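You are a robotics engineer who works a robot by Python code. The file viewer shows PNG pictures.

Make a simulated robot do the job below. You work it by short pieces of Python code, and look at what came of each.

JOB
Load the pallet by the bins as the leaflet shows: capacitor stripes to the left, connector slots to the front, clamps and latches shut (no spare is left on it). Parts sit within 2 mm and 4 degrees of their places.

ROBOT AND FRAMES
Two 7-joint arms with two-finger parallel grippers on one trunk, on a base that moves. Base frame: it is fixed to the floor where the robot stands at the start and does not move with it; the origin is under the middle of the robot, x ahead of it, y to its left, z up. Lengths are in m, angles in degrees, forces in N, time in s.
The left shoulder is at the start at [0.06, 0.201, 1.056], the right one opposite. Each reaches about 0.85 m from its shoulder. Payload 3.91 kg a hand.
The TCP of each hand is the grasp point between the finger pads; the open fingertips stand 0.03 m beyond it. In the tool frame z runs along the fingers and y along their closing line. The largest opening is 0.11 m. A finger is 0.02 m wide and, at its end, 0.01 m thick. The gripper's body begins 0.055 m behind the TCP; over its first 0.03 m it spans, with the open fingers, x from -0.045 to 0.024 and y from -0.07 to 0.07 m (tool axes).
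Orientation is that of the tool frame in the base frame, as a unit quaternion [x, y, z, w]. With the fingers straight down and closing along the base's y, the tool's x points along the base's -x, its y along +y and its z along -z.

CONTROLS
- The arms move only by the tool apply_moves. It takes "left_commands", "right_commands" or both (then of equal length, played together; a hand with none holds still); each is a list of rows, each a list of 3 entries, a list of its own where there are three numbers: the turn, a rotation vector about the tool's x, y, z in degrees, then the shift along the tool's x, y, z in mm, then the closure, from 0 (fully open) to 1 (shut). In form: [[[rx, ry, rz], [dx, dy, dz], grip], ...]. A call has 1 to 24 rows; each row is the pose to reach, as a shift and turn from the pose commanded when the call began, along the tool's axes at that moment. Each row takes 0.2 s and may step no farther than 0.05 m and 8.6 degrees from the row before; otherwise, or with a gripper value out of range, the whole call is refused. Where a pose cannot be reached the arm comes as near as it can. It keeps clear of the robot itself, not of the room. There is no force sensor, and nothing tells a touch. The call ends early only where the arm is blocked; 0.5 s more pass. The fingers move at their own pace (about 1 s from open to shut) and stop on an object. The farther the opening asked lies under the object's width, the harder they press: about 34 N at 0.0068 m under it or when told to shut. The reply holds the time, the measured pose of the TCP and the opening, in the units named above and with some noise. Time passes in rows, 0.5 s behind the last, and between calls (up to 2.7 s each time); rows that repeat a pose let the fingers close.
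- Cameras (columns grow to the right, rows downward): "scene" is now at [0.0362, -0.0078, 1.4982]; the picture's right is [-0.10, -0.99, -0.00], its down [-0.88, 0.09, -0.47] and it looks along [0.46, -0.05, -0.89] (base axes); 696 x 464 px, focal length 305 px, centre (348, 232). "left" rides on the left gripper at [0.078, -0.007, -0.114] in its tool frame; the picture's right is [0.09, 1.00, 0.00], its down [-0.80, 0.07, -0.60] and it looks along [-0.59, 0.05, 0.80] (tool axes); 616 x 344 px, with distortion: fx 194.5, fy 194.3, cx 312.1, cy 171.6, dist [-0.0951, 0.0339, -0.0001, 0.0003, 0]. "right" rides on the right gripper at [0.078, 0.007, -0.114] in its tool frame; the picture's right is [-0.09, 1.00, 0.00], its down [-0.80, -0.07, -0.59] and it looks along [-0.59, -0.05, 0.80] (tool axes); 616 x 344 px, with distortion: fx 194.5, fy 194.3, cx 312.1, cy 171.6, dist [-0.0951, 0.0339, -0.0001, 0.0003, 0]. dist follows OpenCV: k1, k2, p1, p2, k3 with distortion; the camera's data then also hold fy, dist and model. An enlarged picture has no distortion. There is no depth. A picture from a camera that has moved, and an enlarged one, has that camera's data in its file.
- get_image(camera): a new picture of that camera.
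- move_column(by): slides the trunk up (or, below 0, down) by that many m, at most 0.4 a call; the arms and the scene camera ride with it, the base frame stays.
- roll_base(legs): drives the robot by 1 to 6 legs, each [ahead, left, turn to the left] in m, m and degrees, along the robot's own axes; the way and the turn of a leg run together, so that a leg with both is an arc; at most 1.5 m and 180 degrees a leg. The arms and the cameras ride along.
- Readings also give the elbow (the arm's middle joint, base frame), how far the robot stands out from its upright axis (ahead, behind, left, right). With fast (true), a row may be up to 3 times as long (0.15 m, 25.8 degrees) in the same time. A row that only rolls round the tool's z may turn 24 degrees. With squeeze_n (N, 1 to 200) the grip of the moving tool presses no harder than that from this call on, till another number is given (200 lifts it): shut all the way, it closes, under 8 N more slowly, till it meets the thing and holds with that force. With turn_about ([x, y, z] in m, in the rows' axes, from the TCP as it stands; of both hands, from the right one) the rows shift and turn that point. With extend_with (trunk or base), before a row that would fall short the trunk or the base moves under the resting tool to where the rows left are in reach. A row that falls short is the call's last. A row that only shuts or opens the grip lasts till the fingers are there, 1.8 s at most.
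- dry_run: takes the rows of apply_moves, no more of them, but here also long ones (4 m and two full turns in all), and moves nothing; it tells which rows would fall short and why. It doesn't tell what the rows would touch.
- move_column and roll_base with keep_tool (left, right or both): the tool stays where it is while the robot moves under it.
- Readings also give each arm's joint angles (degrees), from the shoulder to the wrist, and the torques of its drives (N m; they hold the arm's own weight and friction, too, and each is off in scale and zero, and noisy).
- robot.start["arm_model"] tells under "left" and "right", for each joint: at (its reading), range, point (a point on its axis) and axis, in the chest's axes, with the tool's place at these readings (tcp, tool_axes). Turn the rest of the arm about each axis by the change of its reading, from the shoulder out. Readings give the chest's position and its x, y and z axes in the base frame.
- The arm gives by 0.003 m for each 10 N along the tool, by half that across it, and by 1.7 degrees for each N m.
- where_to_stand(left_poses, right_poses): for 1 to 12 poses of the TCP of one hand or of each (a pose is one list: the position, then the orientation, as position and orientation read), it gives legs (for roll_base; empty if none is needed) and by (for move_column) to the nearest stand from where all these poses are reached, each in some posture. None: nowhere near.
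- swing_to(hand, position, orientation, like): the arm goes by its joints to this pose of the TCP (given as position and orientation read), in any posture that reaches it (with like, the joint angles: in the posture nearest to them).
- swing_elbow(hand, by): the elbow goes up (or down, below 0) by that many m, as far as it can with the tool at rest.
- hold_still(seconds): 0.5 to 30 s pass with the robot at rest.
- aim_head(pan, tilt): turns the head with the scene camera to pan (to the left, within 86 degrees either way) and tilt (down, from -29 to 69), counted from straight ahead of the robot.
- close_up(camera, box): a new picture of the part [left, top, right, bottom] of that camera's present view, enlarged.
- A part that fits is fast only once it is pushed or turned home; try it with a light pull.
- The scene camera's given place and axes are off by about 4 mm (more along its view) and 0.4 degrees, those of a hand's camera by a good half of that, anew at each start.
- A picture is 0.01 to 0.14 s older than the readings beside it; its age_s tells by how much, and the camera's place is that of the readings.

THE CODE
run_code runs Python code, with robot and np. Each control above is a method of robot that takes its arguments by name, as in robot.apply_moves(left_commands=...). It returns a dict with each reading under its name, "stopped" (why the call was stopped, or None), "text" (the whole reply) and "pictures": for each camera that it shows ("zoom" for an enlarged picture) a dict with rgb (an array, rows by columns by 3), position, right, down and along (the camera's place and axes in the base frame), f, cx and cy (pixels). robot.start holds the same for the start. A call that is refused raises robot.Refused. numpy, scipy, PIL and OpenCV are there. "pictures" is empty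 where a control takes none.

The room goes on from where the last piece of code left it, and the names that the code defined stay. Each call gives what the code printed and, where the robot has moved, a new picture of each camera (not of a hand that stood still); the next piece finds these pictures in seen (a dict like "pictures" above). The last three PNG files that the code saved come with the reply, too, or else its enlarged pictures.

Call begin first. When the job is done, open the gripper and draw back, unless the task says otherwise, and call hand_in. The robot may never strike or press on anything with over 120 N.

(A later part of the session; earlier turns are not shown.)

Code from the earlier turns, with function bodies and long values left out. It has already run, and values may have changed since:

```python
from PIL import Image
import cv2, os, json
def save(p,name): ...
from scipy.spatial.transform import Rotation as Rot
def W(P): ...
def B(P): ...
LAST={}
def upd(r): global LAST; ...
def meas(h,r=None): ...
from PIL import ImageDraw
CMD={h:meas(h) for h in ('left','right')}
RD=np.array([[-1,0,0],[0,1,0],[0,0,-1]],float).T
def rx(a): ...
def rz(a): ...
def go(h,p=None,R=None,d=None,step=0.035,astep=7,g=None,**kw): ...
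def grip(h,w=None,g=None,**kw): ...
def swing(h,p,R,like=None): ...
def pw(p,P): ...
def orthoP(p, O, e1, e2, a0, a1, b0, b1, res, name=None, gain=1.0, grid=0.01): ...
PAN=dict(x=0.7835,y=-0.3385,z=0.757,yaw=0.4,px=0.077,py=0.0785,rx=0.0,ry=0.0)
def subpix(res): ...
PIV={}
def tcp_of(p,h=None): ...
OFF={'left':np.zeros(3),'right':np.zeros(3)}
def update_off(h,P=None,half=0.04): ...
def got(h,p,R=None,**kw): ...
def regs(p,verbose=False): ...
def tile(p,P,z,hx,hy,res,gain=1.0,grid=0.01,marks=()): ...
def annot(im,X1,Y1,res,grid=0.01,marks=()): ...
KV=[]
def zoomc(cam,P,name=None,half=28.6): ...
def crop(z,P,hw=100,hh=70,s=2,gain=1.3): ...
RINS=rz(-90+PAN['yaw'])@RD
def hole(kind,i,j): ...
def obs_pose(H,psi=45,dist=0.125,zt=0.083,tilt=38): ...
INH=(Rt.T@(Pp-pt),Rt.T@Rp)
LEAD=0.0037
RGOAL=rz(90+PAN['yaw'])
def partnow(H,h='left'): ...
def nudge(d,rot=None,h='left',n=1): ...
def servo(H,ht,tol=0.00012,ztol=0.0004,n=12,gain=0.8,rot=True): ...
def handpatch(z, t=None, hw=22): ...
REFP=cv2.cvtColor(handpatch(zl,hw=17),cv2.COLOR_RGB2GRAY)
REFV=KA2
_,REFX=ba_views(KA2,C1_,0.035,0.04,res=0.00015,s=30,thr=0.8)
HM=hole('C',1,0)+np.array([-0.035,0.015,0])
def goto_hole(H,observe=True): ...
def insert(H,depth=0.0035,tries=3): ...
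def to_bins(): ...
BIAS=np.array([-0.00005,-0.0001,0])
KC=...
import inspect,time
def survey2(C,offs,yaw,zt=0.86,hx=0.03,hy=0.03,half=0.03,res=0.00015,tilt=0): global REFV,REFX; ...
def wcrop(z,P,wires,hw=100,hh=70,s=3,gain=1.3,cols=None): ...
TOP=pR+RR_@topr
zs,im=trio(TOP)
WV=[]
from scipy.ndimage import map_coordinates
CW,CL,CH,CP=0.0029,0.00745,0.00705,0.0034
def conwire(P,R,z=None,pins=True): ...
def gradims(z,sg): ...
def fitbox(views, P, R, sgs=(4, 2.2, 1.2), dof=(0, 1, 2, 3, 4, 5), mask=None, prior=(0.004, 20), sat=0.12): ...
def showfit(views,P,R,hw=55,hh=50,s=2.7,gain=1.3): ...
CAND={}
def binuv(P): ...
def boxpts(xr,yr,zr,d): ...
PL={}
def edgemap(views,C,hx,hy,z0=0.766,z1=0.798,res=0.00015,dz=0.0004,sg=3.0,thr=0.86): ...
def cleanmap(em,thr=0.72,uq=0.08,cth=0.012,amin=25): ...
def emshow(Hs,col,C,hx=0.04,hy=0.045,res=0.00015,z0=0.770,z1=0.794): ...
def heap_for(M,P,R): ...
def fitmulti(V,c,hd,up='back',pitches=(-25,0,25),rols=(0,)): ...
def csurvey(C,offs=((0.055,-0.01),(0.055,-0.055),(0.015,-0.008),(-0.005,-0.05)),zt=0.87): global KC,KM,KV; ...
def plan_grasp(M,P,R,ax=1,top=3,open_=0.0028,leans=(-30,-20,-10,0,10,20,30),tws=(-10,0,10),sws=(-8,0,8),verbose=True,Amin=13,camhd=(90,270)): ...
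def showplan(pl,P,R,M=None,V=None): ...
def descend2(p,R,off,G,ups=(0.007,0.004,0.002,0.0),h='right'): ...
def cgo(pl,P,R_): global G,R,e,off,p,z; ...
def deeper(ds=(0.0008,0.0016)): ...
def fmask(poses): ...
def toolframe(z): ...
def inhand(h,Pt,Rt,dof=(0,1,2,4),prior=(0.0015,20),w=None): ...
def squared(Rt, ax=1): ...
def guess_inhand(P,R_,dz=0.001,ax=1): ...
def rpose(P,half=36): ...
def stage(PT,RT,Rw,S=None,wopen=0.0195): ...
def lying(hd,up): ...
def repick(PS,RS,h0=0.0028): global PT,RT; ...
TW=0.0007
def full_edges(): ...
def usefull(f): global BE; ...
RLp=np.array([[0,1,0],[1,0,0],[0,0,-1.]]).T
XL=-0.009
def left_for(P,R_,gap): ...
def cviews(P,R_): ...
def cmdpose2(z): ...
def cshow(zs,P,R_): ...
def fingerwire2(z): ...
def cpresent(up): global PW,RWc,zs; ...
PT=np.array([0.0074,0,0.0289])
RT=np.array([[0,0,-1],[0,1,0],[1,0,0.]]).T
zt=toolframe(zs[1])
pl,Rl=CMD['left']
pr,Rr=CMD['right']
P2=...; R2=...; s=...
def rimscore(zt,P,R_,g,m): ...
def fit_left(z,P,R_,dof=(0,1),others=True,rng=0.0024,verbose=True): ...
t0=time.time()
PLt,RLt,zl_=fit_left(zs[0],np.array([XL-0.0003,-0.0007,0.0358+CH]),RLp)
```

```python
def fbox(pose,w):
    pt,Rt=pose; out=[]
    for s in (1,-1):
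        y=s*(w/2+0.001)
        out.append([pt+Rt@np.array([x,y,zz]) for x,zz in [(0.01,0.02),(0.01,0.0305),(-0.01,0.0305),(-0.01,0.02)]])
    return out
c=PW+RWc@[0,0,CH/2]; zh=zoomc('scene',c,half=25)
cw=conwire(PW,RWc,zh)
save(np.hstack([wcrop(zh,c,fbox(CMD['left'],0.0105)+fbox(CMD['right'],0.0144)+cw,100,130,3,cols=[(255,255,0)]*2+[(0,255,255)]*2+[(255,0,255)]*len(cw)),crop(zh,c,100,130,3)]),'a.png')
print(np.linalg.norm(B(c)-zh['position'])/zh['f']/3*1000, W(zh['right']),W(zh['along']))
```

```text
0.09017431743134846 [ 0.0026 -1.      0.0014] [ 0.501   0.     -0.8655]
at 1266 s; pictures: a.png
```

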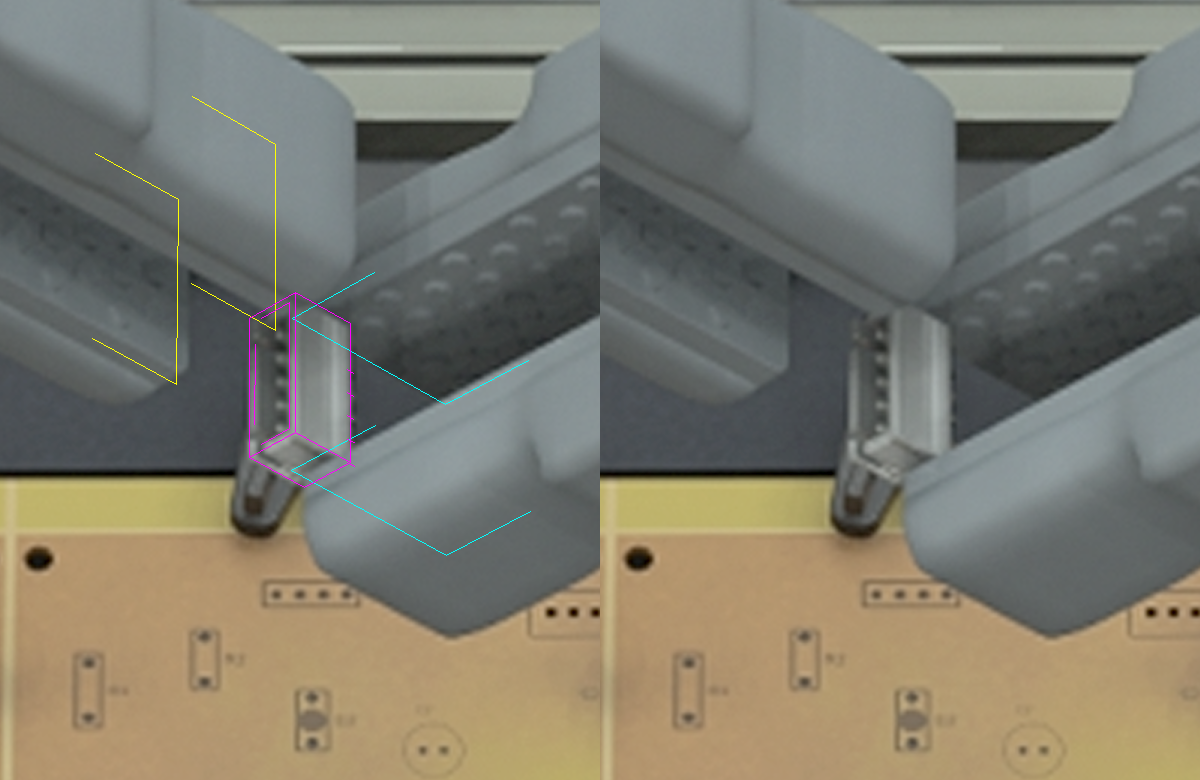

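```python
def take_con(gap,overlap=0.0032):
    global TOP
    TOP=PW+RWc@[0,0,CH]; zt_=0.0305+gap
    P_,_,_=fit_left(zs[0],np.array([XL,-0.0004,zt_+CH]),RLp)
    for zg in (0.032,0.0305-overlap):
        p0,R0=CMD['left']; d=np.array([P_[0]-XL,P_[1]+0.00015,0]); go('left',p0+R0@d); go('left',p0+R0@(d+[0,0,zt_-zg]),step=0.002); zt_=zg; upd(robot.hold_still(seconds=0.5))
        P_,_,zl_=fit_left(zoomc('left',TOP),np.array([XL,-0.00015,zt_+CH]),RLp,rng=0.0018)
    for it in range(3):
        if abs(P_[1]+0.00015)<0.0004: break
        p0,R0=CMD['left']; go('left',p0+R0[:,1]*(P_[1]+0.00015)*0.8); P_,_,zl_=fit_left(zoomc('left',TOP),np.array([P_[0],-0.00015,zt_+CH]),RLp,rng=0.0012)
    return P_
PLt=take_con(0.0048)
zs=cviews(PW,RWc); save(np.hstack([showfit([toolframe(zs[0])],PLt,RLp,70,85,2.3),crop(zs[1],TOP,95,85,2.3),crop(zs[2],TOP,60,56,3.5)[:391]]),'a.png')
```

```text
left: top centre [-10.1   -1.13  35.3 ] [0. 0. 0.] 2.4 0.67
left: top centre [-9.36  1.06 32.  ] [0. 0. 0.] 1.42 0.61
left: top centre [-10.11  -0.34  27.3 ] [0. 0. 0.] 2.15 0.64
Traceback (most recent call last):
  File "code172", line 14, in <module>
    zs=cviews(PW,RWc); save(np.hstack([showfit([toolframe(zs[0])],PLt,RLp,70,85,2.3),crop(zs[1],TOP,95,85,2.3),crop(zs[2],TOP,60,56,3.5)[:391]]),'a.png')
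                            ~~~~~~~~~^^^^^^^^^^^^^^^^^^^^^^^^^^^^^^^^^^^^^^^^^^^^^^^^^^^^^^^^^^^^^^^^^^^^^^^^^^^^^^^^^^^^^^^^^^^^^^^^^^^^^^^^^^^
ValueError: all the input array dimensions except for the concatenation axis must match exactly, but along dimension 0, the array at index 0 has size 390 and the array at index 2 has size 391
at 1270 s; pictures: scene, left, 2494_zoom.png, 2496_zoom.png, 2498_zoom.png
```

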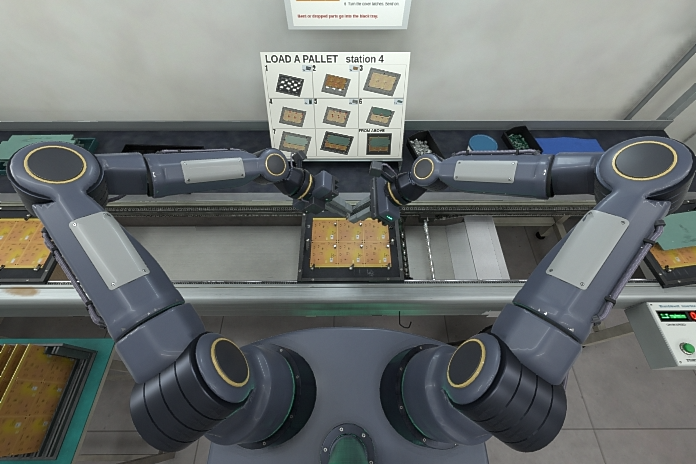

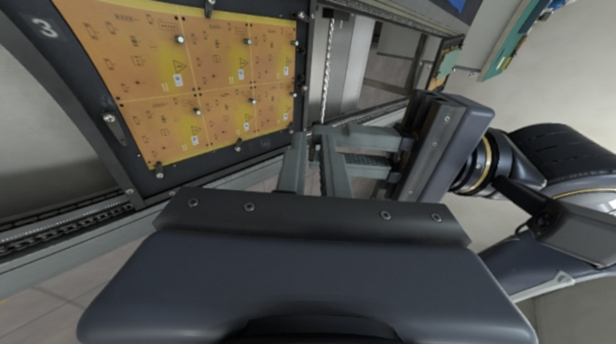

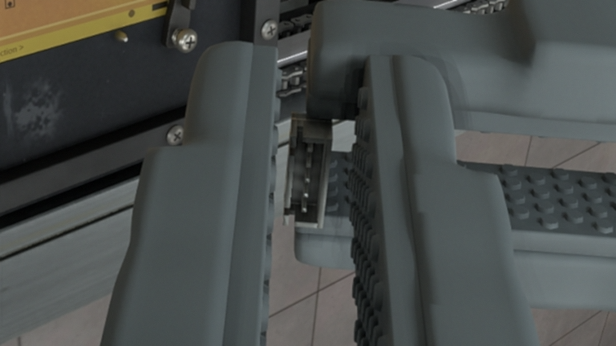

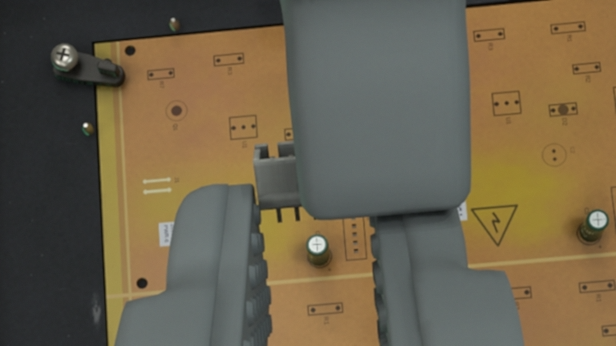

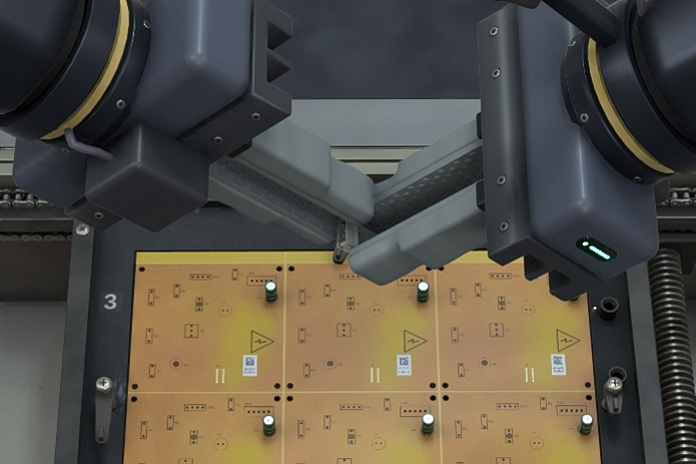

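```python
def hs(ims):
    h=min(i.shape[0] for i in ims); return np.hstack([i[:h] for i in ims])
zh=zoomc('scene',TOP,half=25)
save(hs([showfit([toolframe(zs[0])],PLt,RLp,60,85,3),crop(zh,TOP,100,85,3,gain=1.6)]),'a.png')
print((meas('left')[0]-CMD['left'][0])*1000,(meas('right')[0]-CMD['right'][0])*1000)
```

```text
[ 1.9103 -0.4754 -0.2675] [-0.5781 -0.7248 -1.0028]
at 1270 s; pictures: a.png
```

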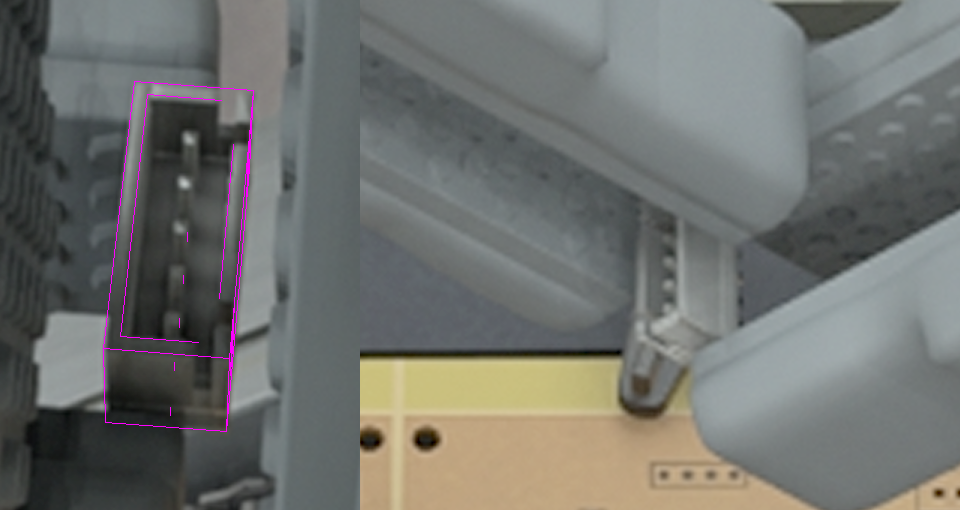

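```python
def finish_con():
    grip('left',0.0,squeeze_n=5); upd(robot.hold_still(seconds=0.5)); w=LAST['left_width']; print('left w',w)
    if not 0.0042<w<0.0063: raise RuntimeError('no grip')
    grip('right',0.0195,squeeze_n=30); p0,R0=CMD['right']; go('right',p0-R0[:,0]*0.004); go('right',p0-R0[:,0]*0.012-R0[:,2]*0.02,step=0.005); print(grip('left',0.0,squeeze_n=12))
    p0,R0=CMD['right']; go('right',p0-R0[:,2]*0.06+[0,-0.03,0])
def con_station(up,P0):
    global VS
    go('right',[0.68,-0.52,1.0]); grip('right',0.11)
    if up=='back': go('left',[0.70,-0.25,0.98],rx(-25)@rz(-135)@RD)
    go('left',[0.69,-0.27,0.93],RINS)
    swing('right',*obs_pose(HM,psi=90,dist=0.16,zt=0.20,tilt=35),like=[40,55,40,100,-45,45,-70])
    LTc=np.array([P0[0],0,P0[2]+CP]); OFF['left']=np.zeros(3); got('left',HM+[0,0,0.03]-RINS@LTc,RINS); update_off('left',HM+[0,0.018,0],0.035)
    go('right',*obs_pose(HM,psi=90,dist=0.12,zt=0.10,tilt=45)); go('right',*obs_pose(HM,psi=90,dist=0.088,zt=0.068,tilt=45),step=0.015)
    got('left',HM+[0,0,0.008]-RINS@LTc,RINS,step=0.008); upd(robot.hold_still(seconds=0.5))
    VS=[regs(zoomc('left',HM+[0,0.010,0.004],half=36),True),regs(zoomc('right',HM+[0,-0.004,0.004]),True)]
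finish_con(); con_station('back',PLt)
pt,Rt=tcp_of(VS[0]); P0=pt+Rt@PLt; R0=Rt@RLp
save(hs([showfit([z],P0,R0,70,70,3.5) for z in VS]),'a.png')
```

```text
left w 0.0055
0.005
reg 7 0.019 [ 0.94  0.13 -0.54] [ 0.03  0.02 -0.03]
reg 20 0.018 [0.36 0.22 0.2 ] [-0.04  0.01  0.07]
at 1293 s; pictures: scene, right, left, a.png
```

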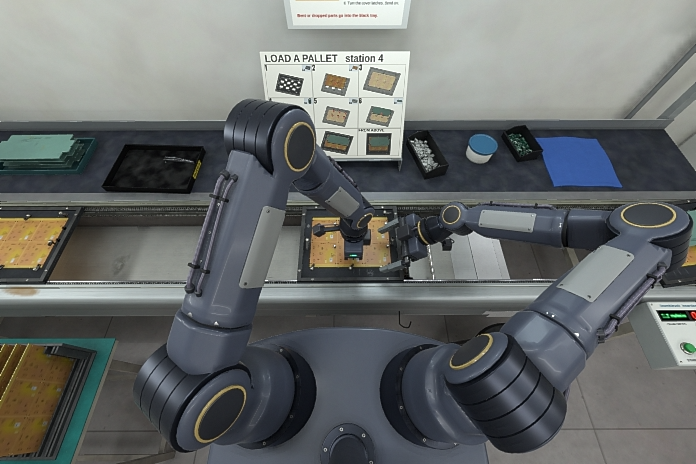

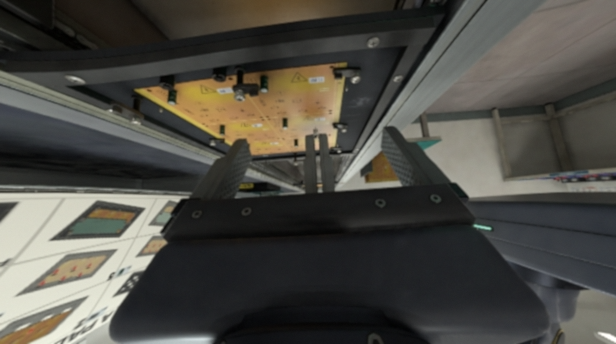

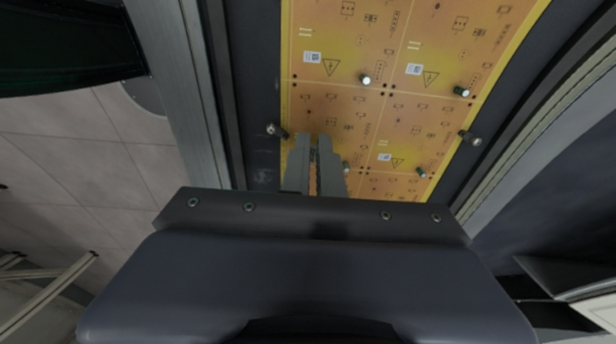

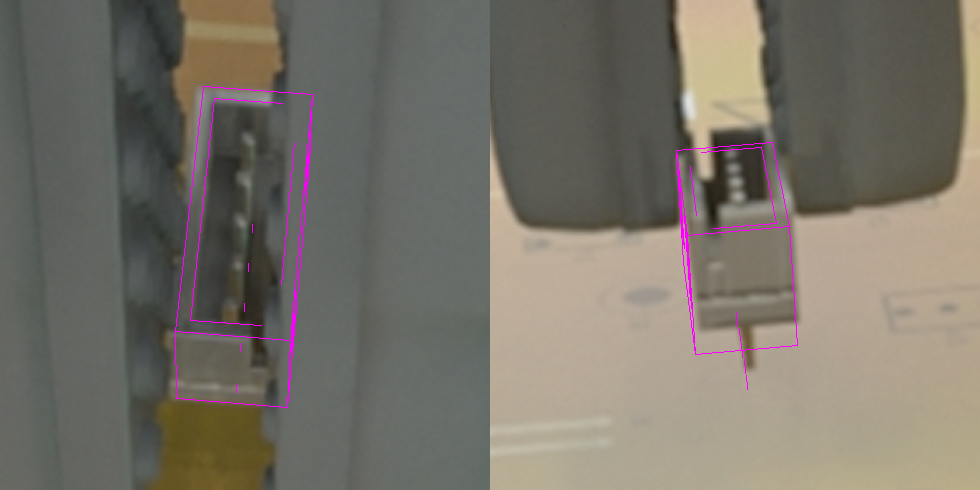

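```python
def fit_station(P0t,dzs=(-0.0018,-0.0012,-0.0006,0,0.0006),show=True):
    global INH,REFP,LEAD,RGOAL,PCON,RCON
    pt,Rt=tcp_of(VS[0]); m=fmask([(pt,Rt,0.0054)])
    P1,_,_=fit_left(VS[0],P0t*[1,0,1],RLp,others=False,rng=0.0012); P1[1]=np.clip(P1[1],-0.0003,0.0002)
    rs=[fitbox(VS,pt+Rt@(P1+np.array([-0.6*dz,0,dz])),Rt@RLp,mask=m,sgs=(2.5,1.5),prior=(0.001,4)) for dz in dzs]
    print([round(r[2],3) for r in rs]); PCON,RCON,s=max(rs,key=lambda r:r[2])
    set_inh(PCON,RCON)
    if show: save(hs([showfit([z],PCON,RCON,60,60,4.5) for z in VS]),'a.png')
def set_inh(P,R_):
    global INH,REFP,LEAD,RGOAL
    pt,Rt=tcp_of(VS[0]); INH=(Rt.T@(P-pt),Rt.T@R_); print('origin',(INH[0]*1000).round(2),'rot',np.degrees(Rot.from_matrix(INH[1]@RLp.T).as_rotvec()).round(2))
    LEAD=CP; RGOAL=rz(PAN['yaw']); REFP=cv2.cvtColor(handpatch(VS[0],hw=17),cv2.COLOR_RGB2GRAY)
def handpatch(z,t=None,hw=22):
    pt,Rt=tcp_of(z); t=INH[0]+INH[1]@np.array([0.0012,-0.0058,CH]) if t is None else t
    g=np.arange(-hw*2,hw*2+1)*0.00005
    G=pt+(t+g[:,None,None]*np.array([1,0,0])+g[None,:,None]*np.array([0,-1,0]))@Rt.T
    uv=pw(z,G.reshape(-1,3)).reshape(len(g),len(g),2).astype(np.float32)
    return cv2.remap(z['rgb'],uv[...,0],uv[...,1],cv2.INTER_CUBIC)
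def slip(z):
    a=cv2.cvtColor(handpatch(z,hw=32),cv2.COLOR_RGB2GRAY); m=subpix(cv2.matchTemplate(a,REFP,cv2.TM_CCOEFF_NORMED))
    if m is None: return None
    o=(a.shape[0]-REFP.shape[0])/2; return np.array([(m[1]-o)*0.05,-(m[0]-o)*0.05,m[2]]).round(2)
fit_station(PLt)
print({k:np.round(v,4) for k,v in PIV.items()}, [hole('N',i,j).round(4) for i in (0,1) for j in (1,0,-1)])
```

```text
left: top centre [-10.02   0.14  27.3 ] [0. 0. 0.] 1.72 0.6
[np.float64(0.636), np.float64(0.68), np.float64(0.685), np.float64(0.677), np.float64(0.636)]
origin [-9.58 -0.03 33.41] rot [ 0.33 -0.52  1.01]
{'FL': array([ 0.6256, -0.2036,  0.7692]), 'FM': array([ 0.6265, -0.3136,  0.7693]), 'FR': array([ 0.6273, -0.4225,  0.7692]), 'RM': array([ 0.8093, -0.3061,  0.7693])} [array([ 0.7828, -0.2623,  0.7598]), array([ 0.7834, -0.3406,  0.7598]), array([ 0.784 , -0.4189,  0.7598]), array([ 0.7058, -0.2629,  0.7598]), array([ 0.7064, -0.3412,  0.7598]), array([ 0.7071, -0.4195,  0.7598])]
at 1293 s; pictures: a.png
```

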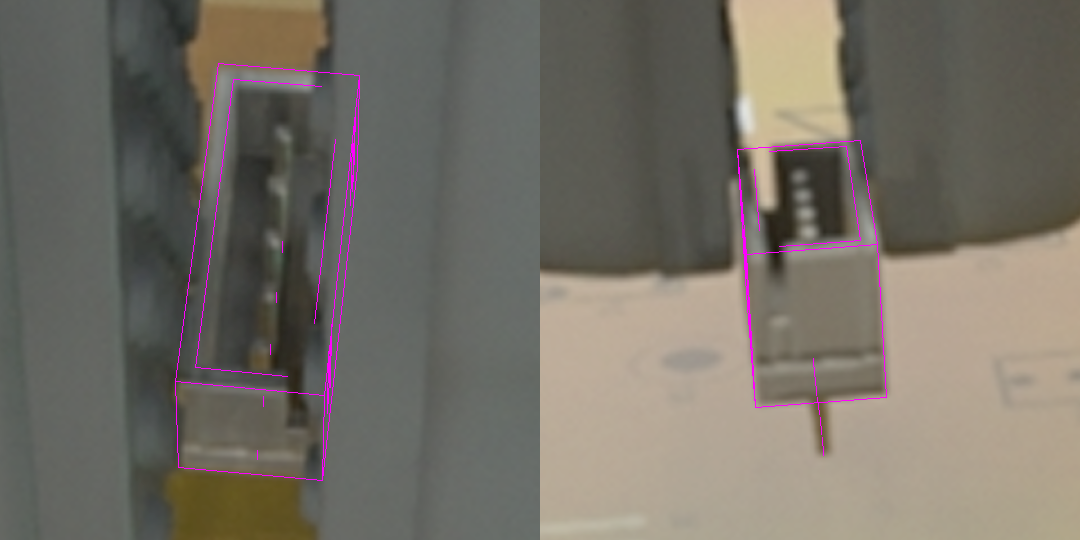

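```python
HH=hole('N',0,1); goto_hole(HH)
ok,z=servo(HH+BIAS,0.0012,tol=0.00035,ztol=0.0006,n=6)
def conviews(H,s=4.5):
    zl=regs(zoomc('left',H+[0,0.010,0.004],half=36)); zr=regs(zoomc('right',H+[0,-0.004,0.004])); pt,Rt=tcp_of(zl); P,R_=pt+Rt@INH[0],Rt@INH[1]
    hw=[[H+RGOAL@[a*0.00055,k*0.0025+b*0.00055,0] for a,b in ((1,1),(1,-1),(-1,-1),(-1,1),(1,1))] for k in range(-2,3)]
    return hs([wcrop(z,H+[0,0,0.004],hw+conwire(P,R_,z),62,62,s,cols=[(0,255,0)]*5+[(255,0,255)]*40) for z in (zl,zr)])
save(conviews(HH),'a.png')
```

```text
0 [ 1.52 -1.11  6.26] [0.1 0.  0.2] 7
1 [-1.07  0.63  0.94] [-0.  -0.1  0.2] 5
2 [-0.21  0.15  1.14] [ 0.  -0.   0.2] 5
at 1303 s; pictures: scene, right, left, a.png
```

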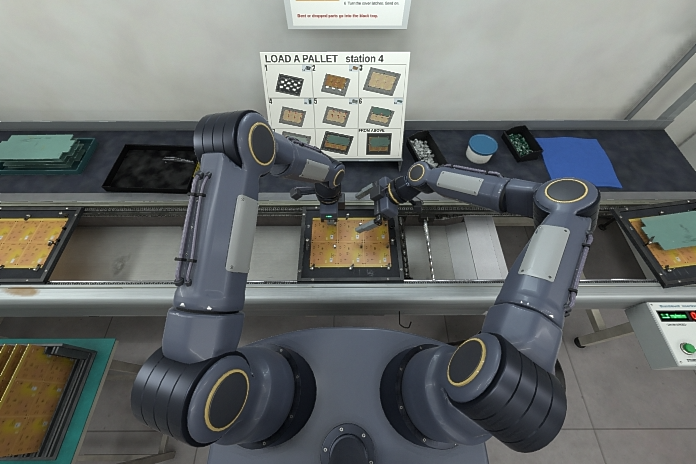

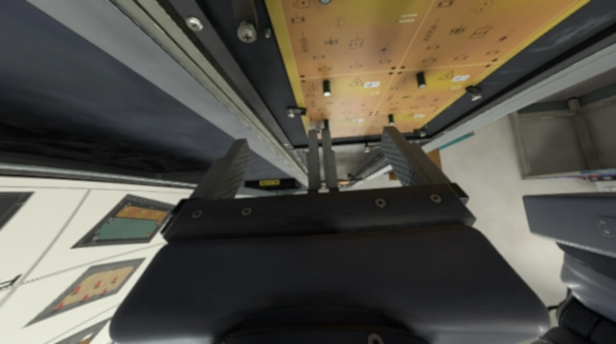

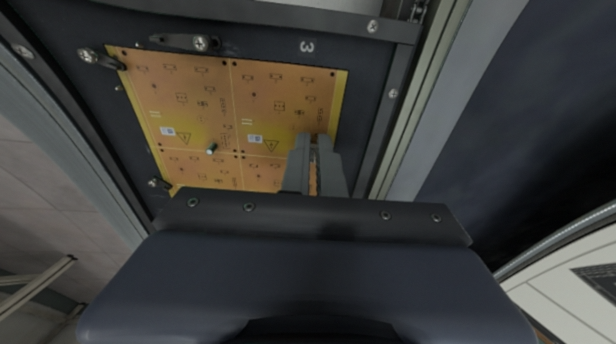

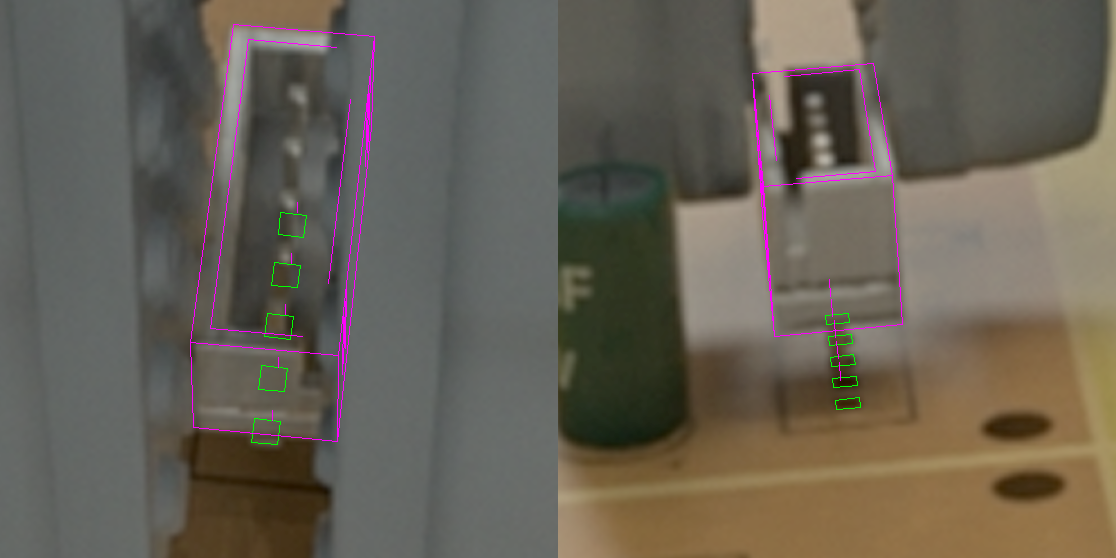

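```python
ok=insert(HH+BIAS,depth=0.0034); print(ok); save(conviews(HH),'a.png')
```

```text
0 [-0.21  0.15  1.14] [ 0.  -0.   0.2] 5
   [-0.31 -0.25  1.41] pre 0.78 slip [ 0.   -0.01  0.98]
   [ 0.54 -0.7   0.57] pre 0.43 slip [-0.   -0.01  0.99]
   [ 0.42 -0.1   0.  ] pre 0.37 slip [0.01 0.01 0.99]
   [ 0.34  0.18 -0.03] pre 0.83 slip [ 0.02 -0.01  0.99]
   [ 0.36  0.1  -0.04] pre 1.32 slip [0.01 0.02 0.99]
   [ 0.34  0.08 -0.05] pre 1.31 slip [ 0.   -0.    0.99]
   [ 0.33  0.04 -0.05] pre 1.31 slip [-0.01 -0.01  0.98]
   [ 0.33 -0.01 -0.05] pre 1.31 slip [ 0.   -0.    0.98]
   [-0.1   0.19 -2.09] pre -0.72 slip [-0.01  0.01  0.99]
   [-0.11 -0.29 -1.92] pre 0.25 slip [-0.    0.01  0.99]
   [-0.11  0.05 -2.47] pre 0.5 slip [-0.01  0.01  0.99]
   [-0.17 -0.09 -3.13] pre 0.63 slip [-0.02  0.02  0.99]
seated
True
at 1309 s; pictures: scene, left, a.png
```

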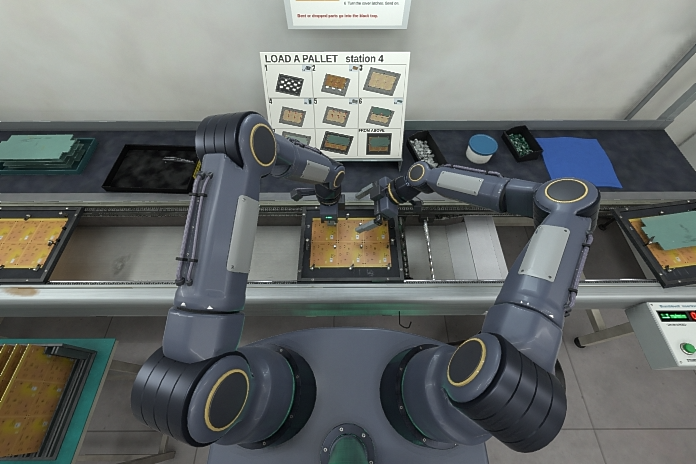

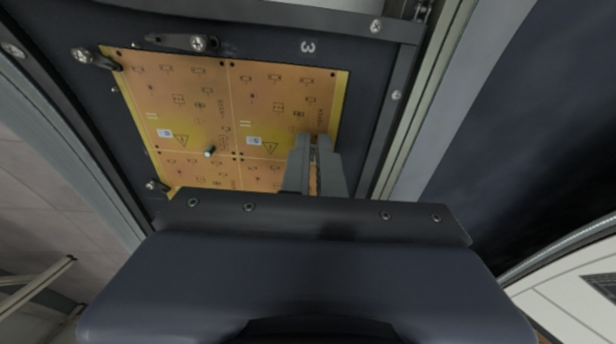

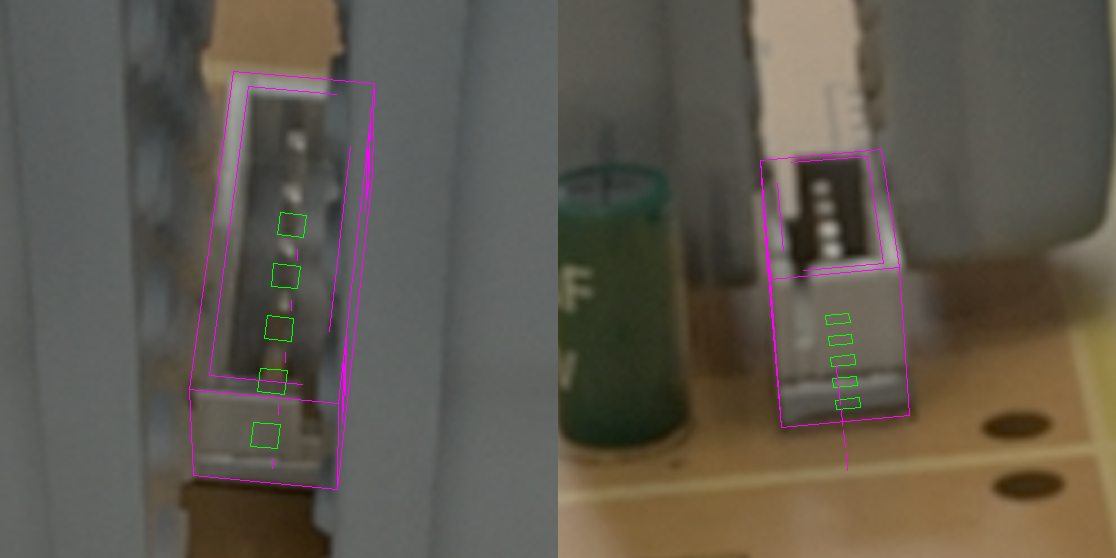

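```python
def home_release(H):
    for k in range(2):
        nudge([0,0,-0.0005]); e,a,z=partnow(H); print('home',(e*1000).round(2),slip(z))
    nudge([0,0,0.0008]); grip('left',0.009,squeeze_n=30); upd(robot.hold_still(seconds=0.5)); go('left',d=[0,0,0.016],step=0.004)
def check_con(H,name='c.png'):
    go('left',d=[0,-0.02,0.010]); grip('left',0.03); upd(robot.hold_still(seconds=0.5))
    V=[regs(zoomc('left',H+[0,0.004,0.004],half=34)),regs(zoomc('right',H+[0,-0.004,0.004]))]
    P,R_,s=fitbox(V,H.copy(),RGOAL,sgs=(2,1.4),prior=(0.001,4)); print('seated: offset',((P-H)*1000).round(2),'rot',np.degrees(Rot.from_matrix(R_@RGOAL.T).as_rotvec()).round(1),round(s,2))
    save(hs([wcrop(z,H+[0,0,0.004],conwire(P,R_,z,pins=False),70,50,3) for z in V]),name)
home_release(HH); check_con(HH)
to_bins(); upd(robot.aim_head(pan=-15,tilt=55))
go('right',[0.99,-0.62,0.98],RD); go('right',[1.05,-0.61,0.92],RD)
csurvey([1.035,-0.585])
```

```text
home [-0.23 -0.26 -3.17] [-0.02  0.03  0.99]
home [-0.25 -0.38 -3.51] [-0.07  0.03  0.99]
seated: offset [ 0.04 -0.22 -0.24] rot [-1.   0.1  0.7] 0.69
base [ 0.5187 -0.3821  0.1   ] None
tracks 213 101 [213. 204. 206. 177.] med err mm 0.174429281392157 shifts [0.2825 0.4822 0.3545 0.1867]
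101 [0.7746 0.7759 0.7785 0.7852 0.787 ]
at 1344 s; pictures: scene, right, left, c.png, a.png
```

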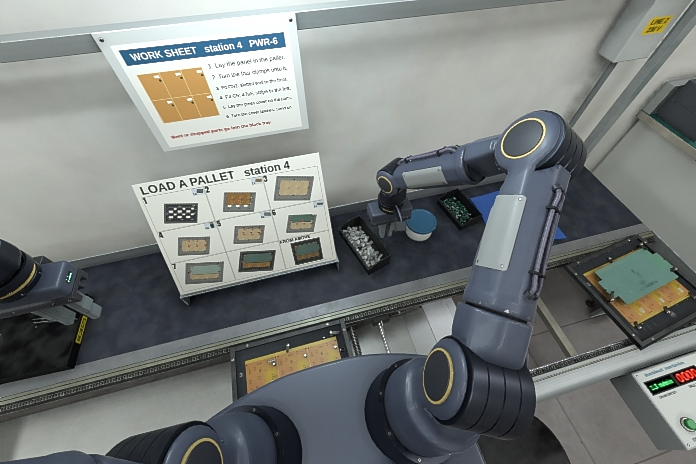

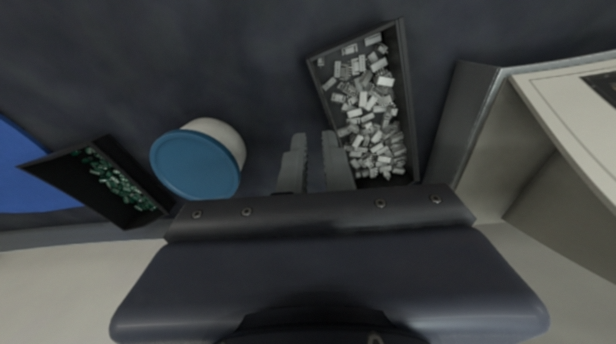

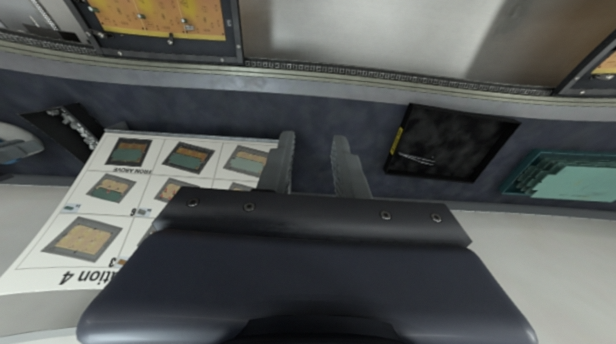

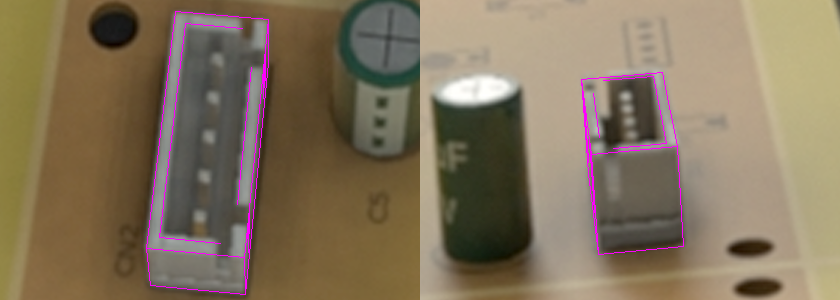

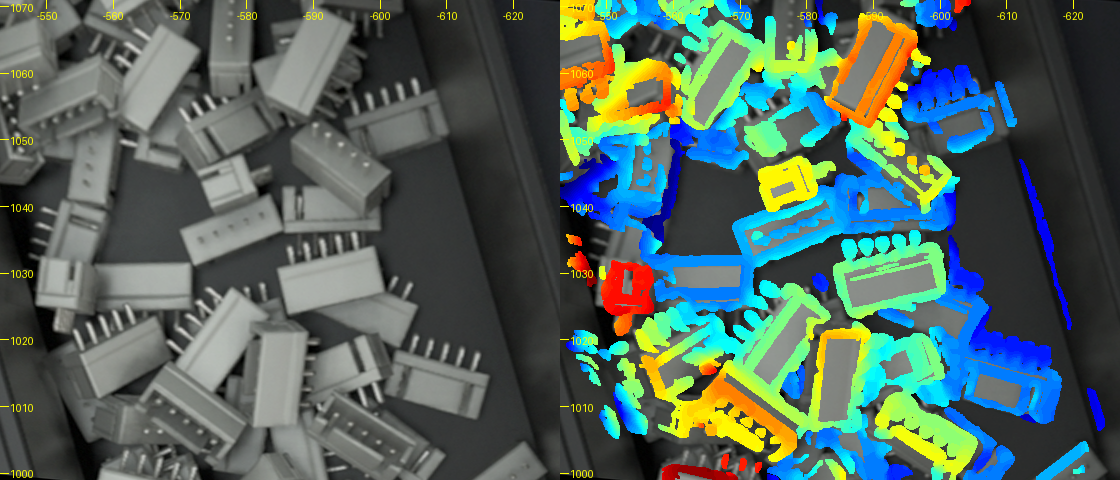

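```python
usefull(False)
def cand(k,c,hd,up='back',pitches=(-25,0,25),rols=(0,),ax=(1,),top=2,**kw):
    P_,R_,s=fitmulti(KV,c,hd,up,pitches,rols); CAND[k]=(P_,R_); print(k,(P_+R_@[0,0,CH/2]).round(4),R_.T.round(2).tolist(),round(s,3))
    PL[k]=sorted(sum([[o+(a,) for o in plan_grasp(KM,P_,R_,ax=a,top=top,**kw)] for a in ax],[]),key=lambda x:-x[0]); PL[k]=[(o[0],o[1],o[2],dict(o[3],ax=o[4])) for o in PL[k]]
    return showfit(KV[:2],P_,R_,55,48,2.6)
ims=[cand('F',[1.0295,-0.593,0.779],13),cand('G',[1.0155,-0.5845,0.781],-93,pitches=(0,20,-20),rols=(-15,15),camhd=(60,300)),cand('L',[1.060,-0.5905,0.7855],-118,sws=(-16,-8,0,8,16),camhd=(60,300)),cand('T',[1.020,-0.576,0.779],52,camhd=(60,300))]
save(np.vstack([np.hstack(ims[:2]),np.hstack(ims[2:])]),'a.png')
```

```text
F [ 1.0289 -0.5927  0.7796] [[0.05, 0.0, 1.0], [-0.23, 0.97, 0.01], [-0.97, -0.23, 0.05]] 0.761
   -3.86 th=-30.0 tw=10.0 sw=8.0 tx=10.0 tz=27.5 A=15.1 cl=-4.2 wall=2.1 room=11.5 camhd=193.0 w=18.5
   -4.77 th=-30.0 tw=0.0 sw=0.0 tx=8.0 tz=30.5 A=14.1 cl=-3.2 wall=-1.2 room=21.9 camhd=193.0 w=17.7
G [ 1.0151 -0.5838  0.7814] [[-0.33, -0.39, 0.86], [0.94, -0.13, 0.31], [-0.01, 0.91, 0.41]] 0.749
   -5.92 th=10.0 tw=0.0 sw=-8.0 tx=-7.0 tz=29.5 A=15.4 cl=-6.9 wall=3.0 room=17.6 camhd=262.1 w=18.2
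   -6.13 th=10.0 tw=-10.0 sw=-8.0 tx=-5.0 tz=28.5 A=25.5 cl=-7.5 wall=4.0 room=9.3 camhd=262.1 w=18.4
L [ 1.0606 -0.5891  0.7852] [[-0.04, -0.11, 0.99], [0.9, -0.44, -0.01], [0.44, 0.89, 0.11]] 0.709
   -0.22 th=0.0 tw=-10.0 sw=0.0 tx=5.0 tz=31.0 A=14.6 cl=0.7 wall=-0.2 room=33.8 camhd=244.1 w=18.3
   -0.7 th=0.0 tw=-10.0 sw=-8.0 tx=7.0 tz=30.0 A=15.1 cl=1.0 wall=-0.7 room=16.3 camhd=244.1 w=18.5
T [ 1.0203 -0.576   0.7788] [[-0.02, -0.09, 1.0], [-0.81, 0.58, 0.04], [-0.58, -0.81, -0.09]] 0.705
   -7.95 th=0.0 tw=0.0 sw=-8.0 tx=-6.0 tz=30.0 A=14.9 cl=-8.9 wall=1.7 room=23.0 camhd=234.4 w=18.1
   -8.22 th=0.0 tw=-10.0 sw=-8.0 tx=-4.0 tz=30.0 A=15.1 cl=-8.7 wall=2.0 room=27.1 camhd=234.4 w=18.5
at 1344 s; pictures: a.png
```

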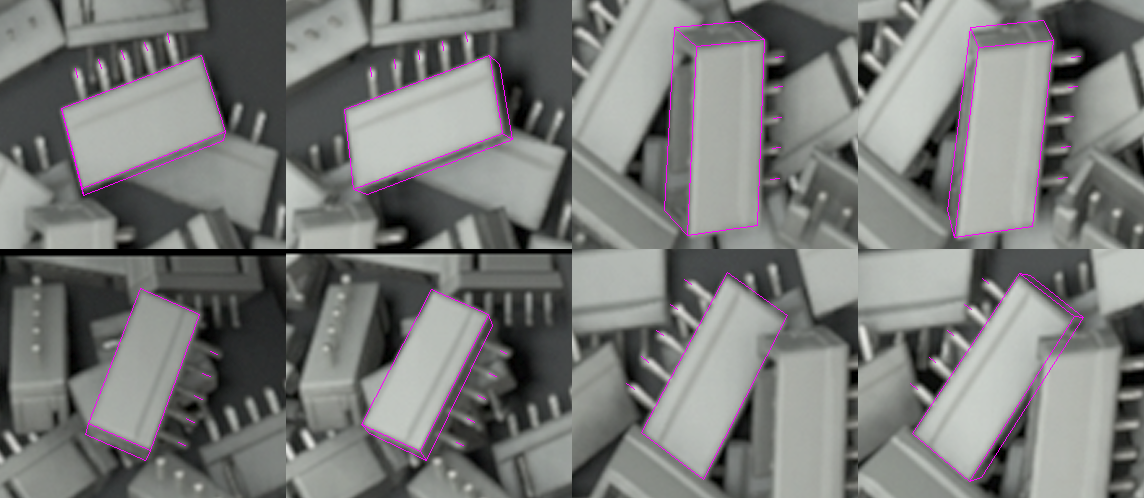

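```python
eu=np.array([np.cos(0.279),np.sin(0.279),0]); ev=np.array([-np.sin(0.279),np.cos(0.279),0])
rows=[]
for v_ in (KV[0],KV[1],WV[0],WV[1]):
    im=orthoP(v_,[1.04,-0.5815,0.815],-ev,eu,-0.05,0.05,-0.012,0.012,0.0001,gain=2.2)
    I=Image.fromarray(im); D=ImageDraw.Draw(I)
    for a in range(-45,50,5): D.line([(500+a*10,0),(500+a*10,8)],fill=(255,255,0)); D.text((500+a*10-8,10),str(-a),fill=(255,255,0))
    D.text((450,100),'cam v %.0f z %.0f'%(binuv(W(v_['position']))[1][0]*1000,v_['position'][2]*1000),fill=(255,0,0))
    rows.append(np.array(I))
save(np.vstack(rows),'a.png')
```

```text
at 1344 s; pictures: a.png
```

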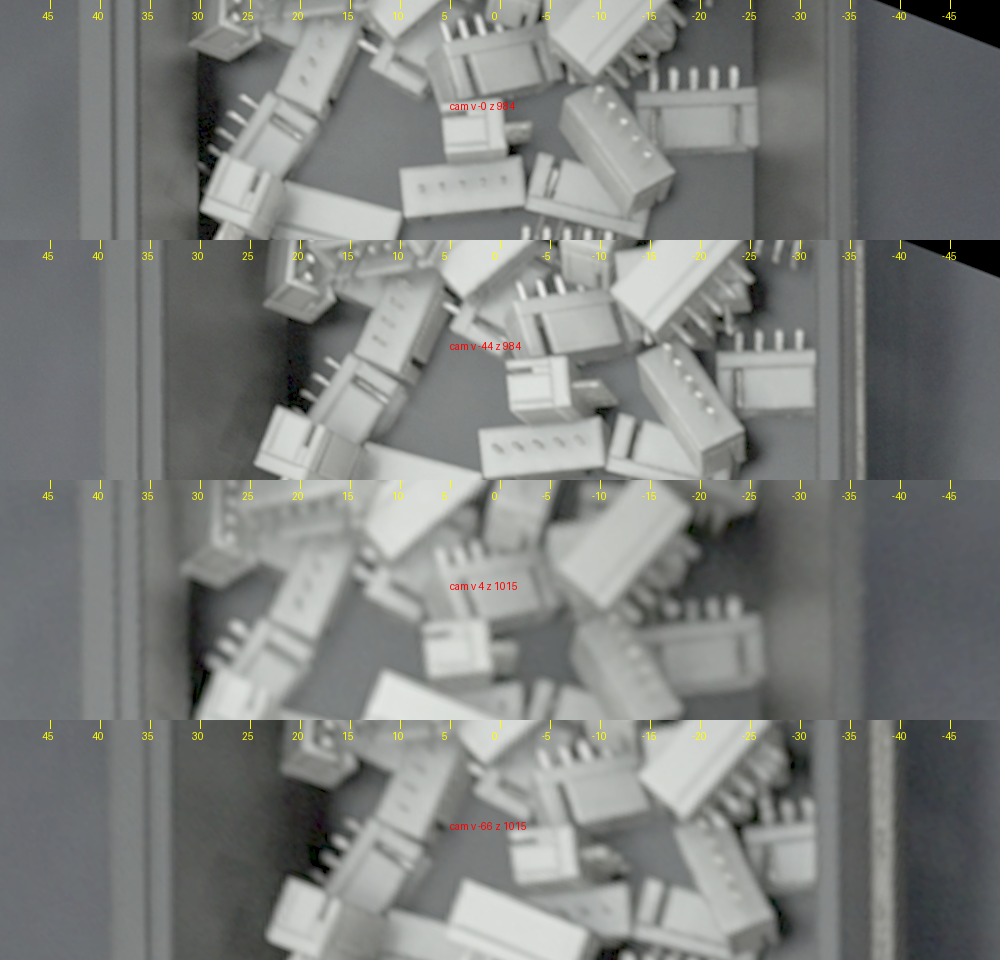

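```python
def handpts(w):
    up=[boxpts((-0.01,0.01),(w/2,w/2+0.011),(0.004,0.0305),0.004),boxpts((-0.011,0.011),(w/2,w/2+0.0155),(-0.02,0.004),0.004),boxpts((-0.013,0.013),(w/2,w/2+0.018),(-0.055,-0.02),0.005)]
    up=np.vstack(up); up=np.vstack([up,up*[1,-1,1]])
    if 'BODYP' not in globals(): globals()['BODYP']=np.vstack([boxpts((-0.045,0.024),(-0.075,0.075),(-0.13,-0.055),0.015),boxpts((0.05,0.105),(-0.028,0.028),(-0.165,-0.10),0.015),boxpts((-0.045,0.045),(-0.045,0.045),(-0.32,-0.13),0.03)])
    return up,BODYP
def room_clear(p,R,w):
    f,b=handpts(w); F=p+f@R.T; Bd=p+b@R.T
    u,v=binuv(F); cw=min(np.maximum(v+0.032,F[:,2]-0.819).min(),np.maximum(0.0388-v,F[:,2]-0.805).min()); ce=np.maximum(np.minimum(u+0.076,0.082-u),F[:,2]-0.819).min()
    cl=np.maximum.reduce([-0.487-Bd[:,1],0.975+np.maximum(Bd[:,2]-0.81,0)*0.3-Bd[:,0],Bd[:,2]-1.10]).min()
    cj=np.maximum(np.linalg.norm(Bd[:,:2]-[1.03,-0.76],axis=1)-0.045,Bd[:,2]-0.835).min()
    return min(cw,ce),min(cl,cj,(1.185-Bd[:,0]).min(),Bd[:,2].min()-0.822)
exec(inspect.getsource(heap_for).replace("H[(np.abs(v)>0.031).reshape(H.shape)]","H[((v>0.037)|(v<-0.030)).reshape(H.shape)]"))
csurvey([1.062,-0.582],offs=((0.05,-0.018),(0.05,-0.058),(0.012,-0.012),(-0.005,-0.052)))
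im=cand('L',[1.0605,-0.5895,0.7855],-116,pitches=(0,),sws=(-8,0,8),camhd=(60,300),top=3)
save(showplan(PL['L'][0],*CAND['L']),'a.png')
```

```text
tracks 231 126 [231. 212. 222. 204.] med err mm 0.15706547768255555 shifts [0.225  0.5025 0.2528 0.3366]
126 [0.7718 0.7731 0.7751 0.7821 0.7839]
L [ 1.061  -0.5894  0.7834] [[-0.03, -0.1, 0.99], [0.9, -0.44, -0.02], [0.44, 0.89, 0.1]] 0.718
   0.38 th=0.0 tw=-10.0 sw=0.0 tx=5.0 tz=31.0 A=14.6 cl=1.1 wall=-0.0 room=34.3 camhd=243.8 w=18.2
   -0.35 th=0.0 tw=0.0 sw=0.0 tx=7.0 tz=31.0 A=13.5 cl=1.1 wall=-1.1 room=23.4 camhd=243.8 w=17.7
   -2.16 th=0.0 tw=-10.0 sw=-8.0 tx=7.0 tz=30.0 A=15.1 cl=-0.1 wall=-1.1 room=13.5 camhd=243.8 w=18.5
at 1349 s; pictures: scene, right, a.png
```

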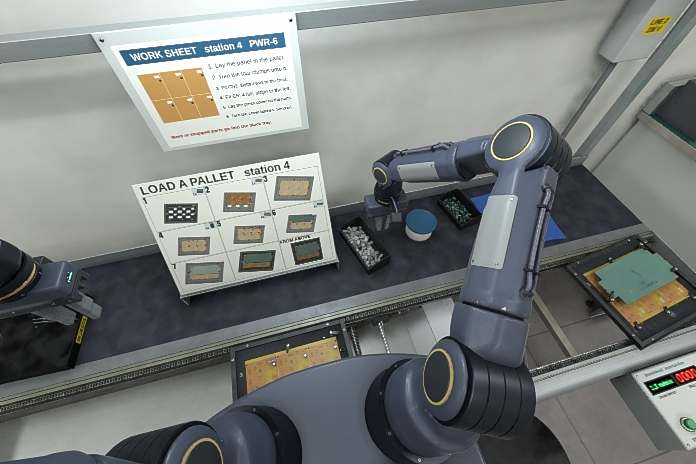

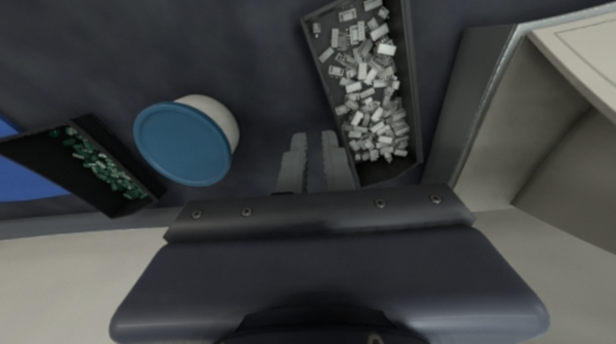

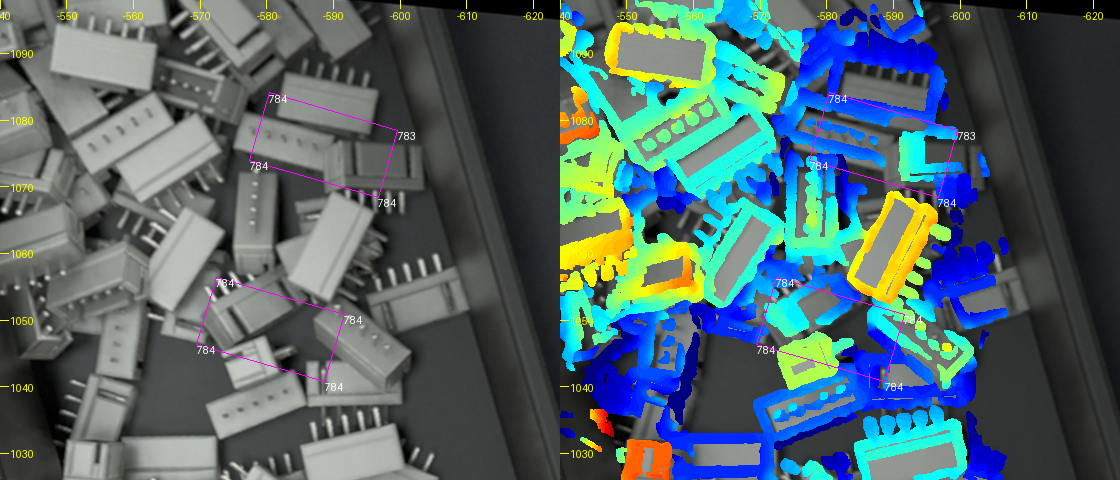

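```python
def znorm(ref=0.7756):
    global KV,REFV,REFX
    Cm=np.mean([W(v['position']) for v in KV],0); s=(Cm[2]-ref)/(Cm[2]-np.percentile(REFX[:,2],10))
    KV=[dict(v,position=B(Cm+s*(W(v['position'])-Cm))) for v in KV]; REFV=KV; REFX=Cm+s*(REFX-Cm); print('scale',round(s,4))
def cmap(show=True):
    global KM
    KM=dict(H=cleanmap(edgemap(KV,KC,0.036,0.042)),X1=KC[0]+0.036,Y1=KC[1]+0.042,res=0.00015)
    t=tile(KV[0],KC,0.782,0.036,0.042,0.00015,gain=1.2,grid=0)
    if show: save(np.hstack([annot(t,KM['X1'],KM['Y1'],0.00015),emshow(KM['H'],t,KC,0.036,0.042)]),'a.png')
def csurvey(C,offs=((0.055,-0.01),(0.055,-0.055),(0.015,-0.008),(-0.005,-0.05)),zt=0.87,show=True):
    global KV,KC
    KC=np.array([C[0],C[1],0.781]); KV=survey2(KC,offs,0,zt=zt,hx=0.035,hy=0.035,half=0.036); znorm(); cmap(show)
znorm(); cmap(False)
im=cand('L',[1.0605,-0.5895,0.7855],-116,pitches=(0,),sws=(-4,0,4),tws=(-18,-14,-10),leans=(-10,-5,0,5,10),camhd=(60,300),top=4)
```

```text
scale 0.988
L [ 1.0605 -0.5897  0.7856] [[-0.03, -0.09, 1.0], [0.89, -0.45, -0.01], [0.45, 0.89, 0.09]] 0.727
   1.39 th=0.0 tw=-14.0 sw=-4.0 tx=7.0 tz=30.5 A=14.3 cl=1.0 wall=1.7 room=27.1 camhd=243.3 w=18.6
   1.27 th=0.0 tw=-18.0 sw=-4.0 tx=6.0 tz=30.5 A=15.4 cl=1.0 wall=2.3 room=29.7 camhd=243.3 w=18.7
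   1.2 th=0.0 tw=-18.0 sw=0.0 tx=4.0 tz=31.0 A=15.1 cl=0.8 wall=1.5 room=40.8 camhd=243.3 w=18.5
   1.12 th=5.0 tw=-14.0 sw=-4.0 tx=4.0 tz=30.5 A=16.2 cl=0.7 wall=1.4 room=24.6 camhd=243.3 w=18.6
at 1349 s; pictures: none, as the robot has not moved
```

```python
cgo(PL['L'][0],*CAND['L'])
```

```text
regref 38 59 rms 0.175 [-0.44 -0.36 -1.22]
regref 40 63 rms 0.1675 [-0.15 -0.23 -0.87]
up 0.007 err [-0.76  0.17  0.1 ] 36
up 0.004 err [-0.55  0.12 -0.9 ] 27
up 0.002 err [-0.02  0.79 -0.79] 27
up 0.0 err [ 0.46 -0.59 -0.54] 23
0.0181
at 1360 s; pictures: scene, right, a.png
```

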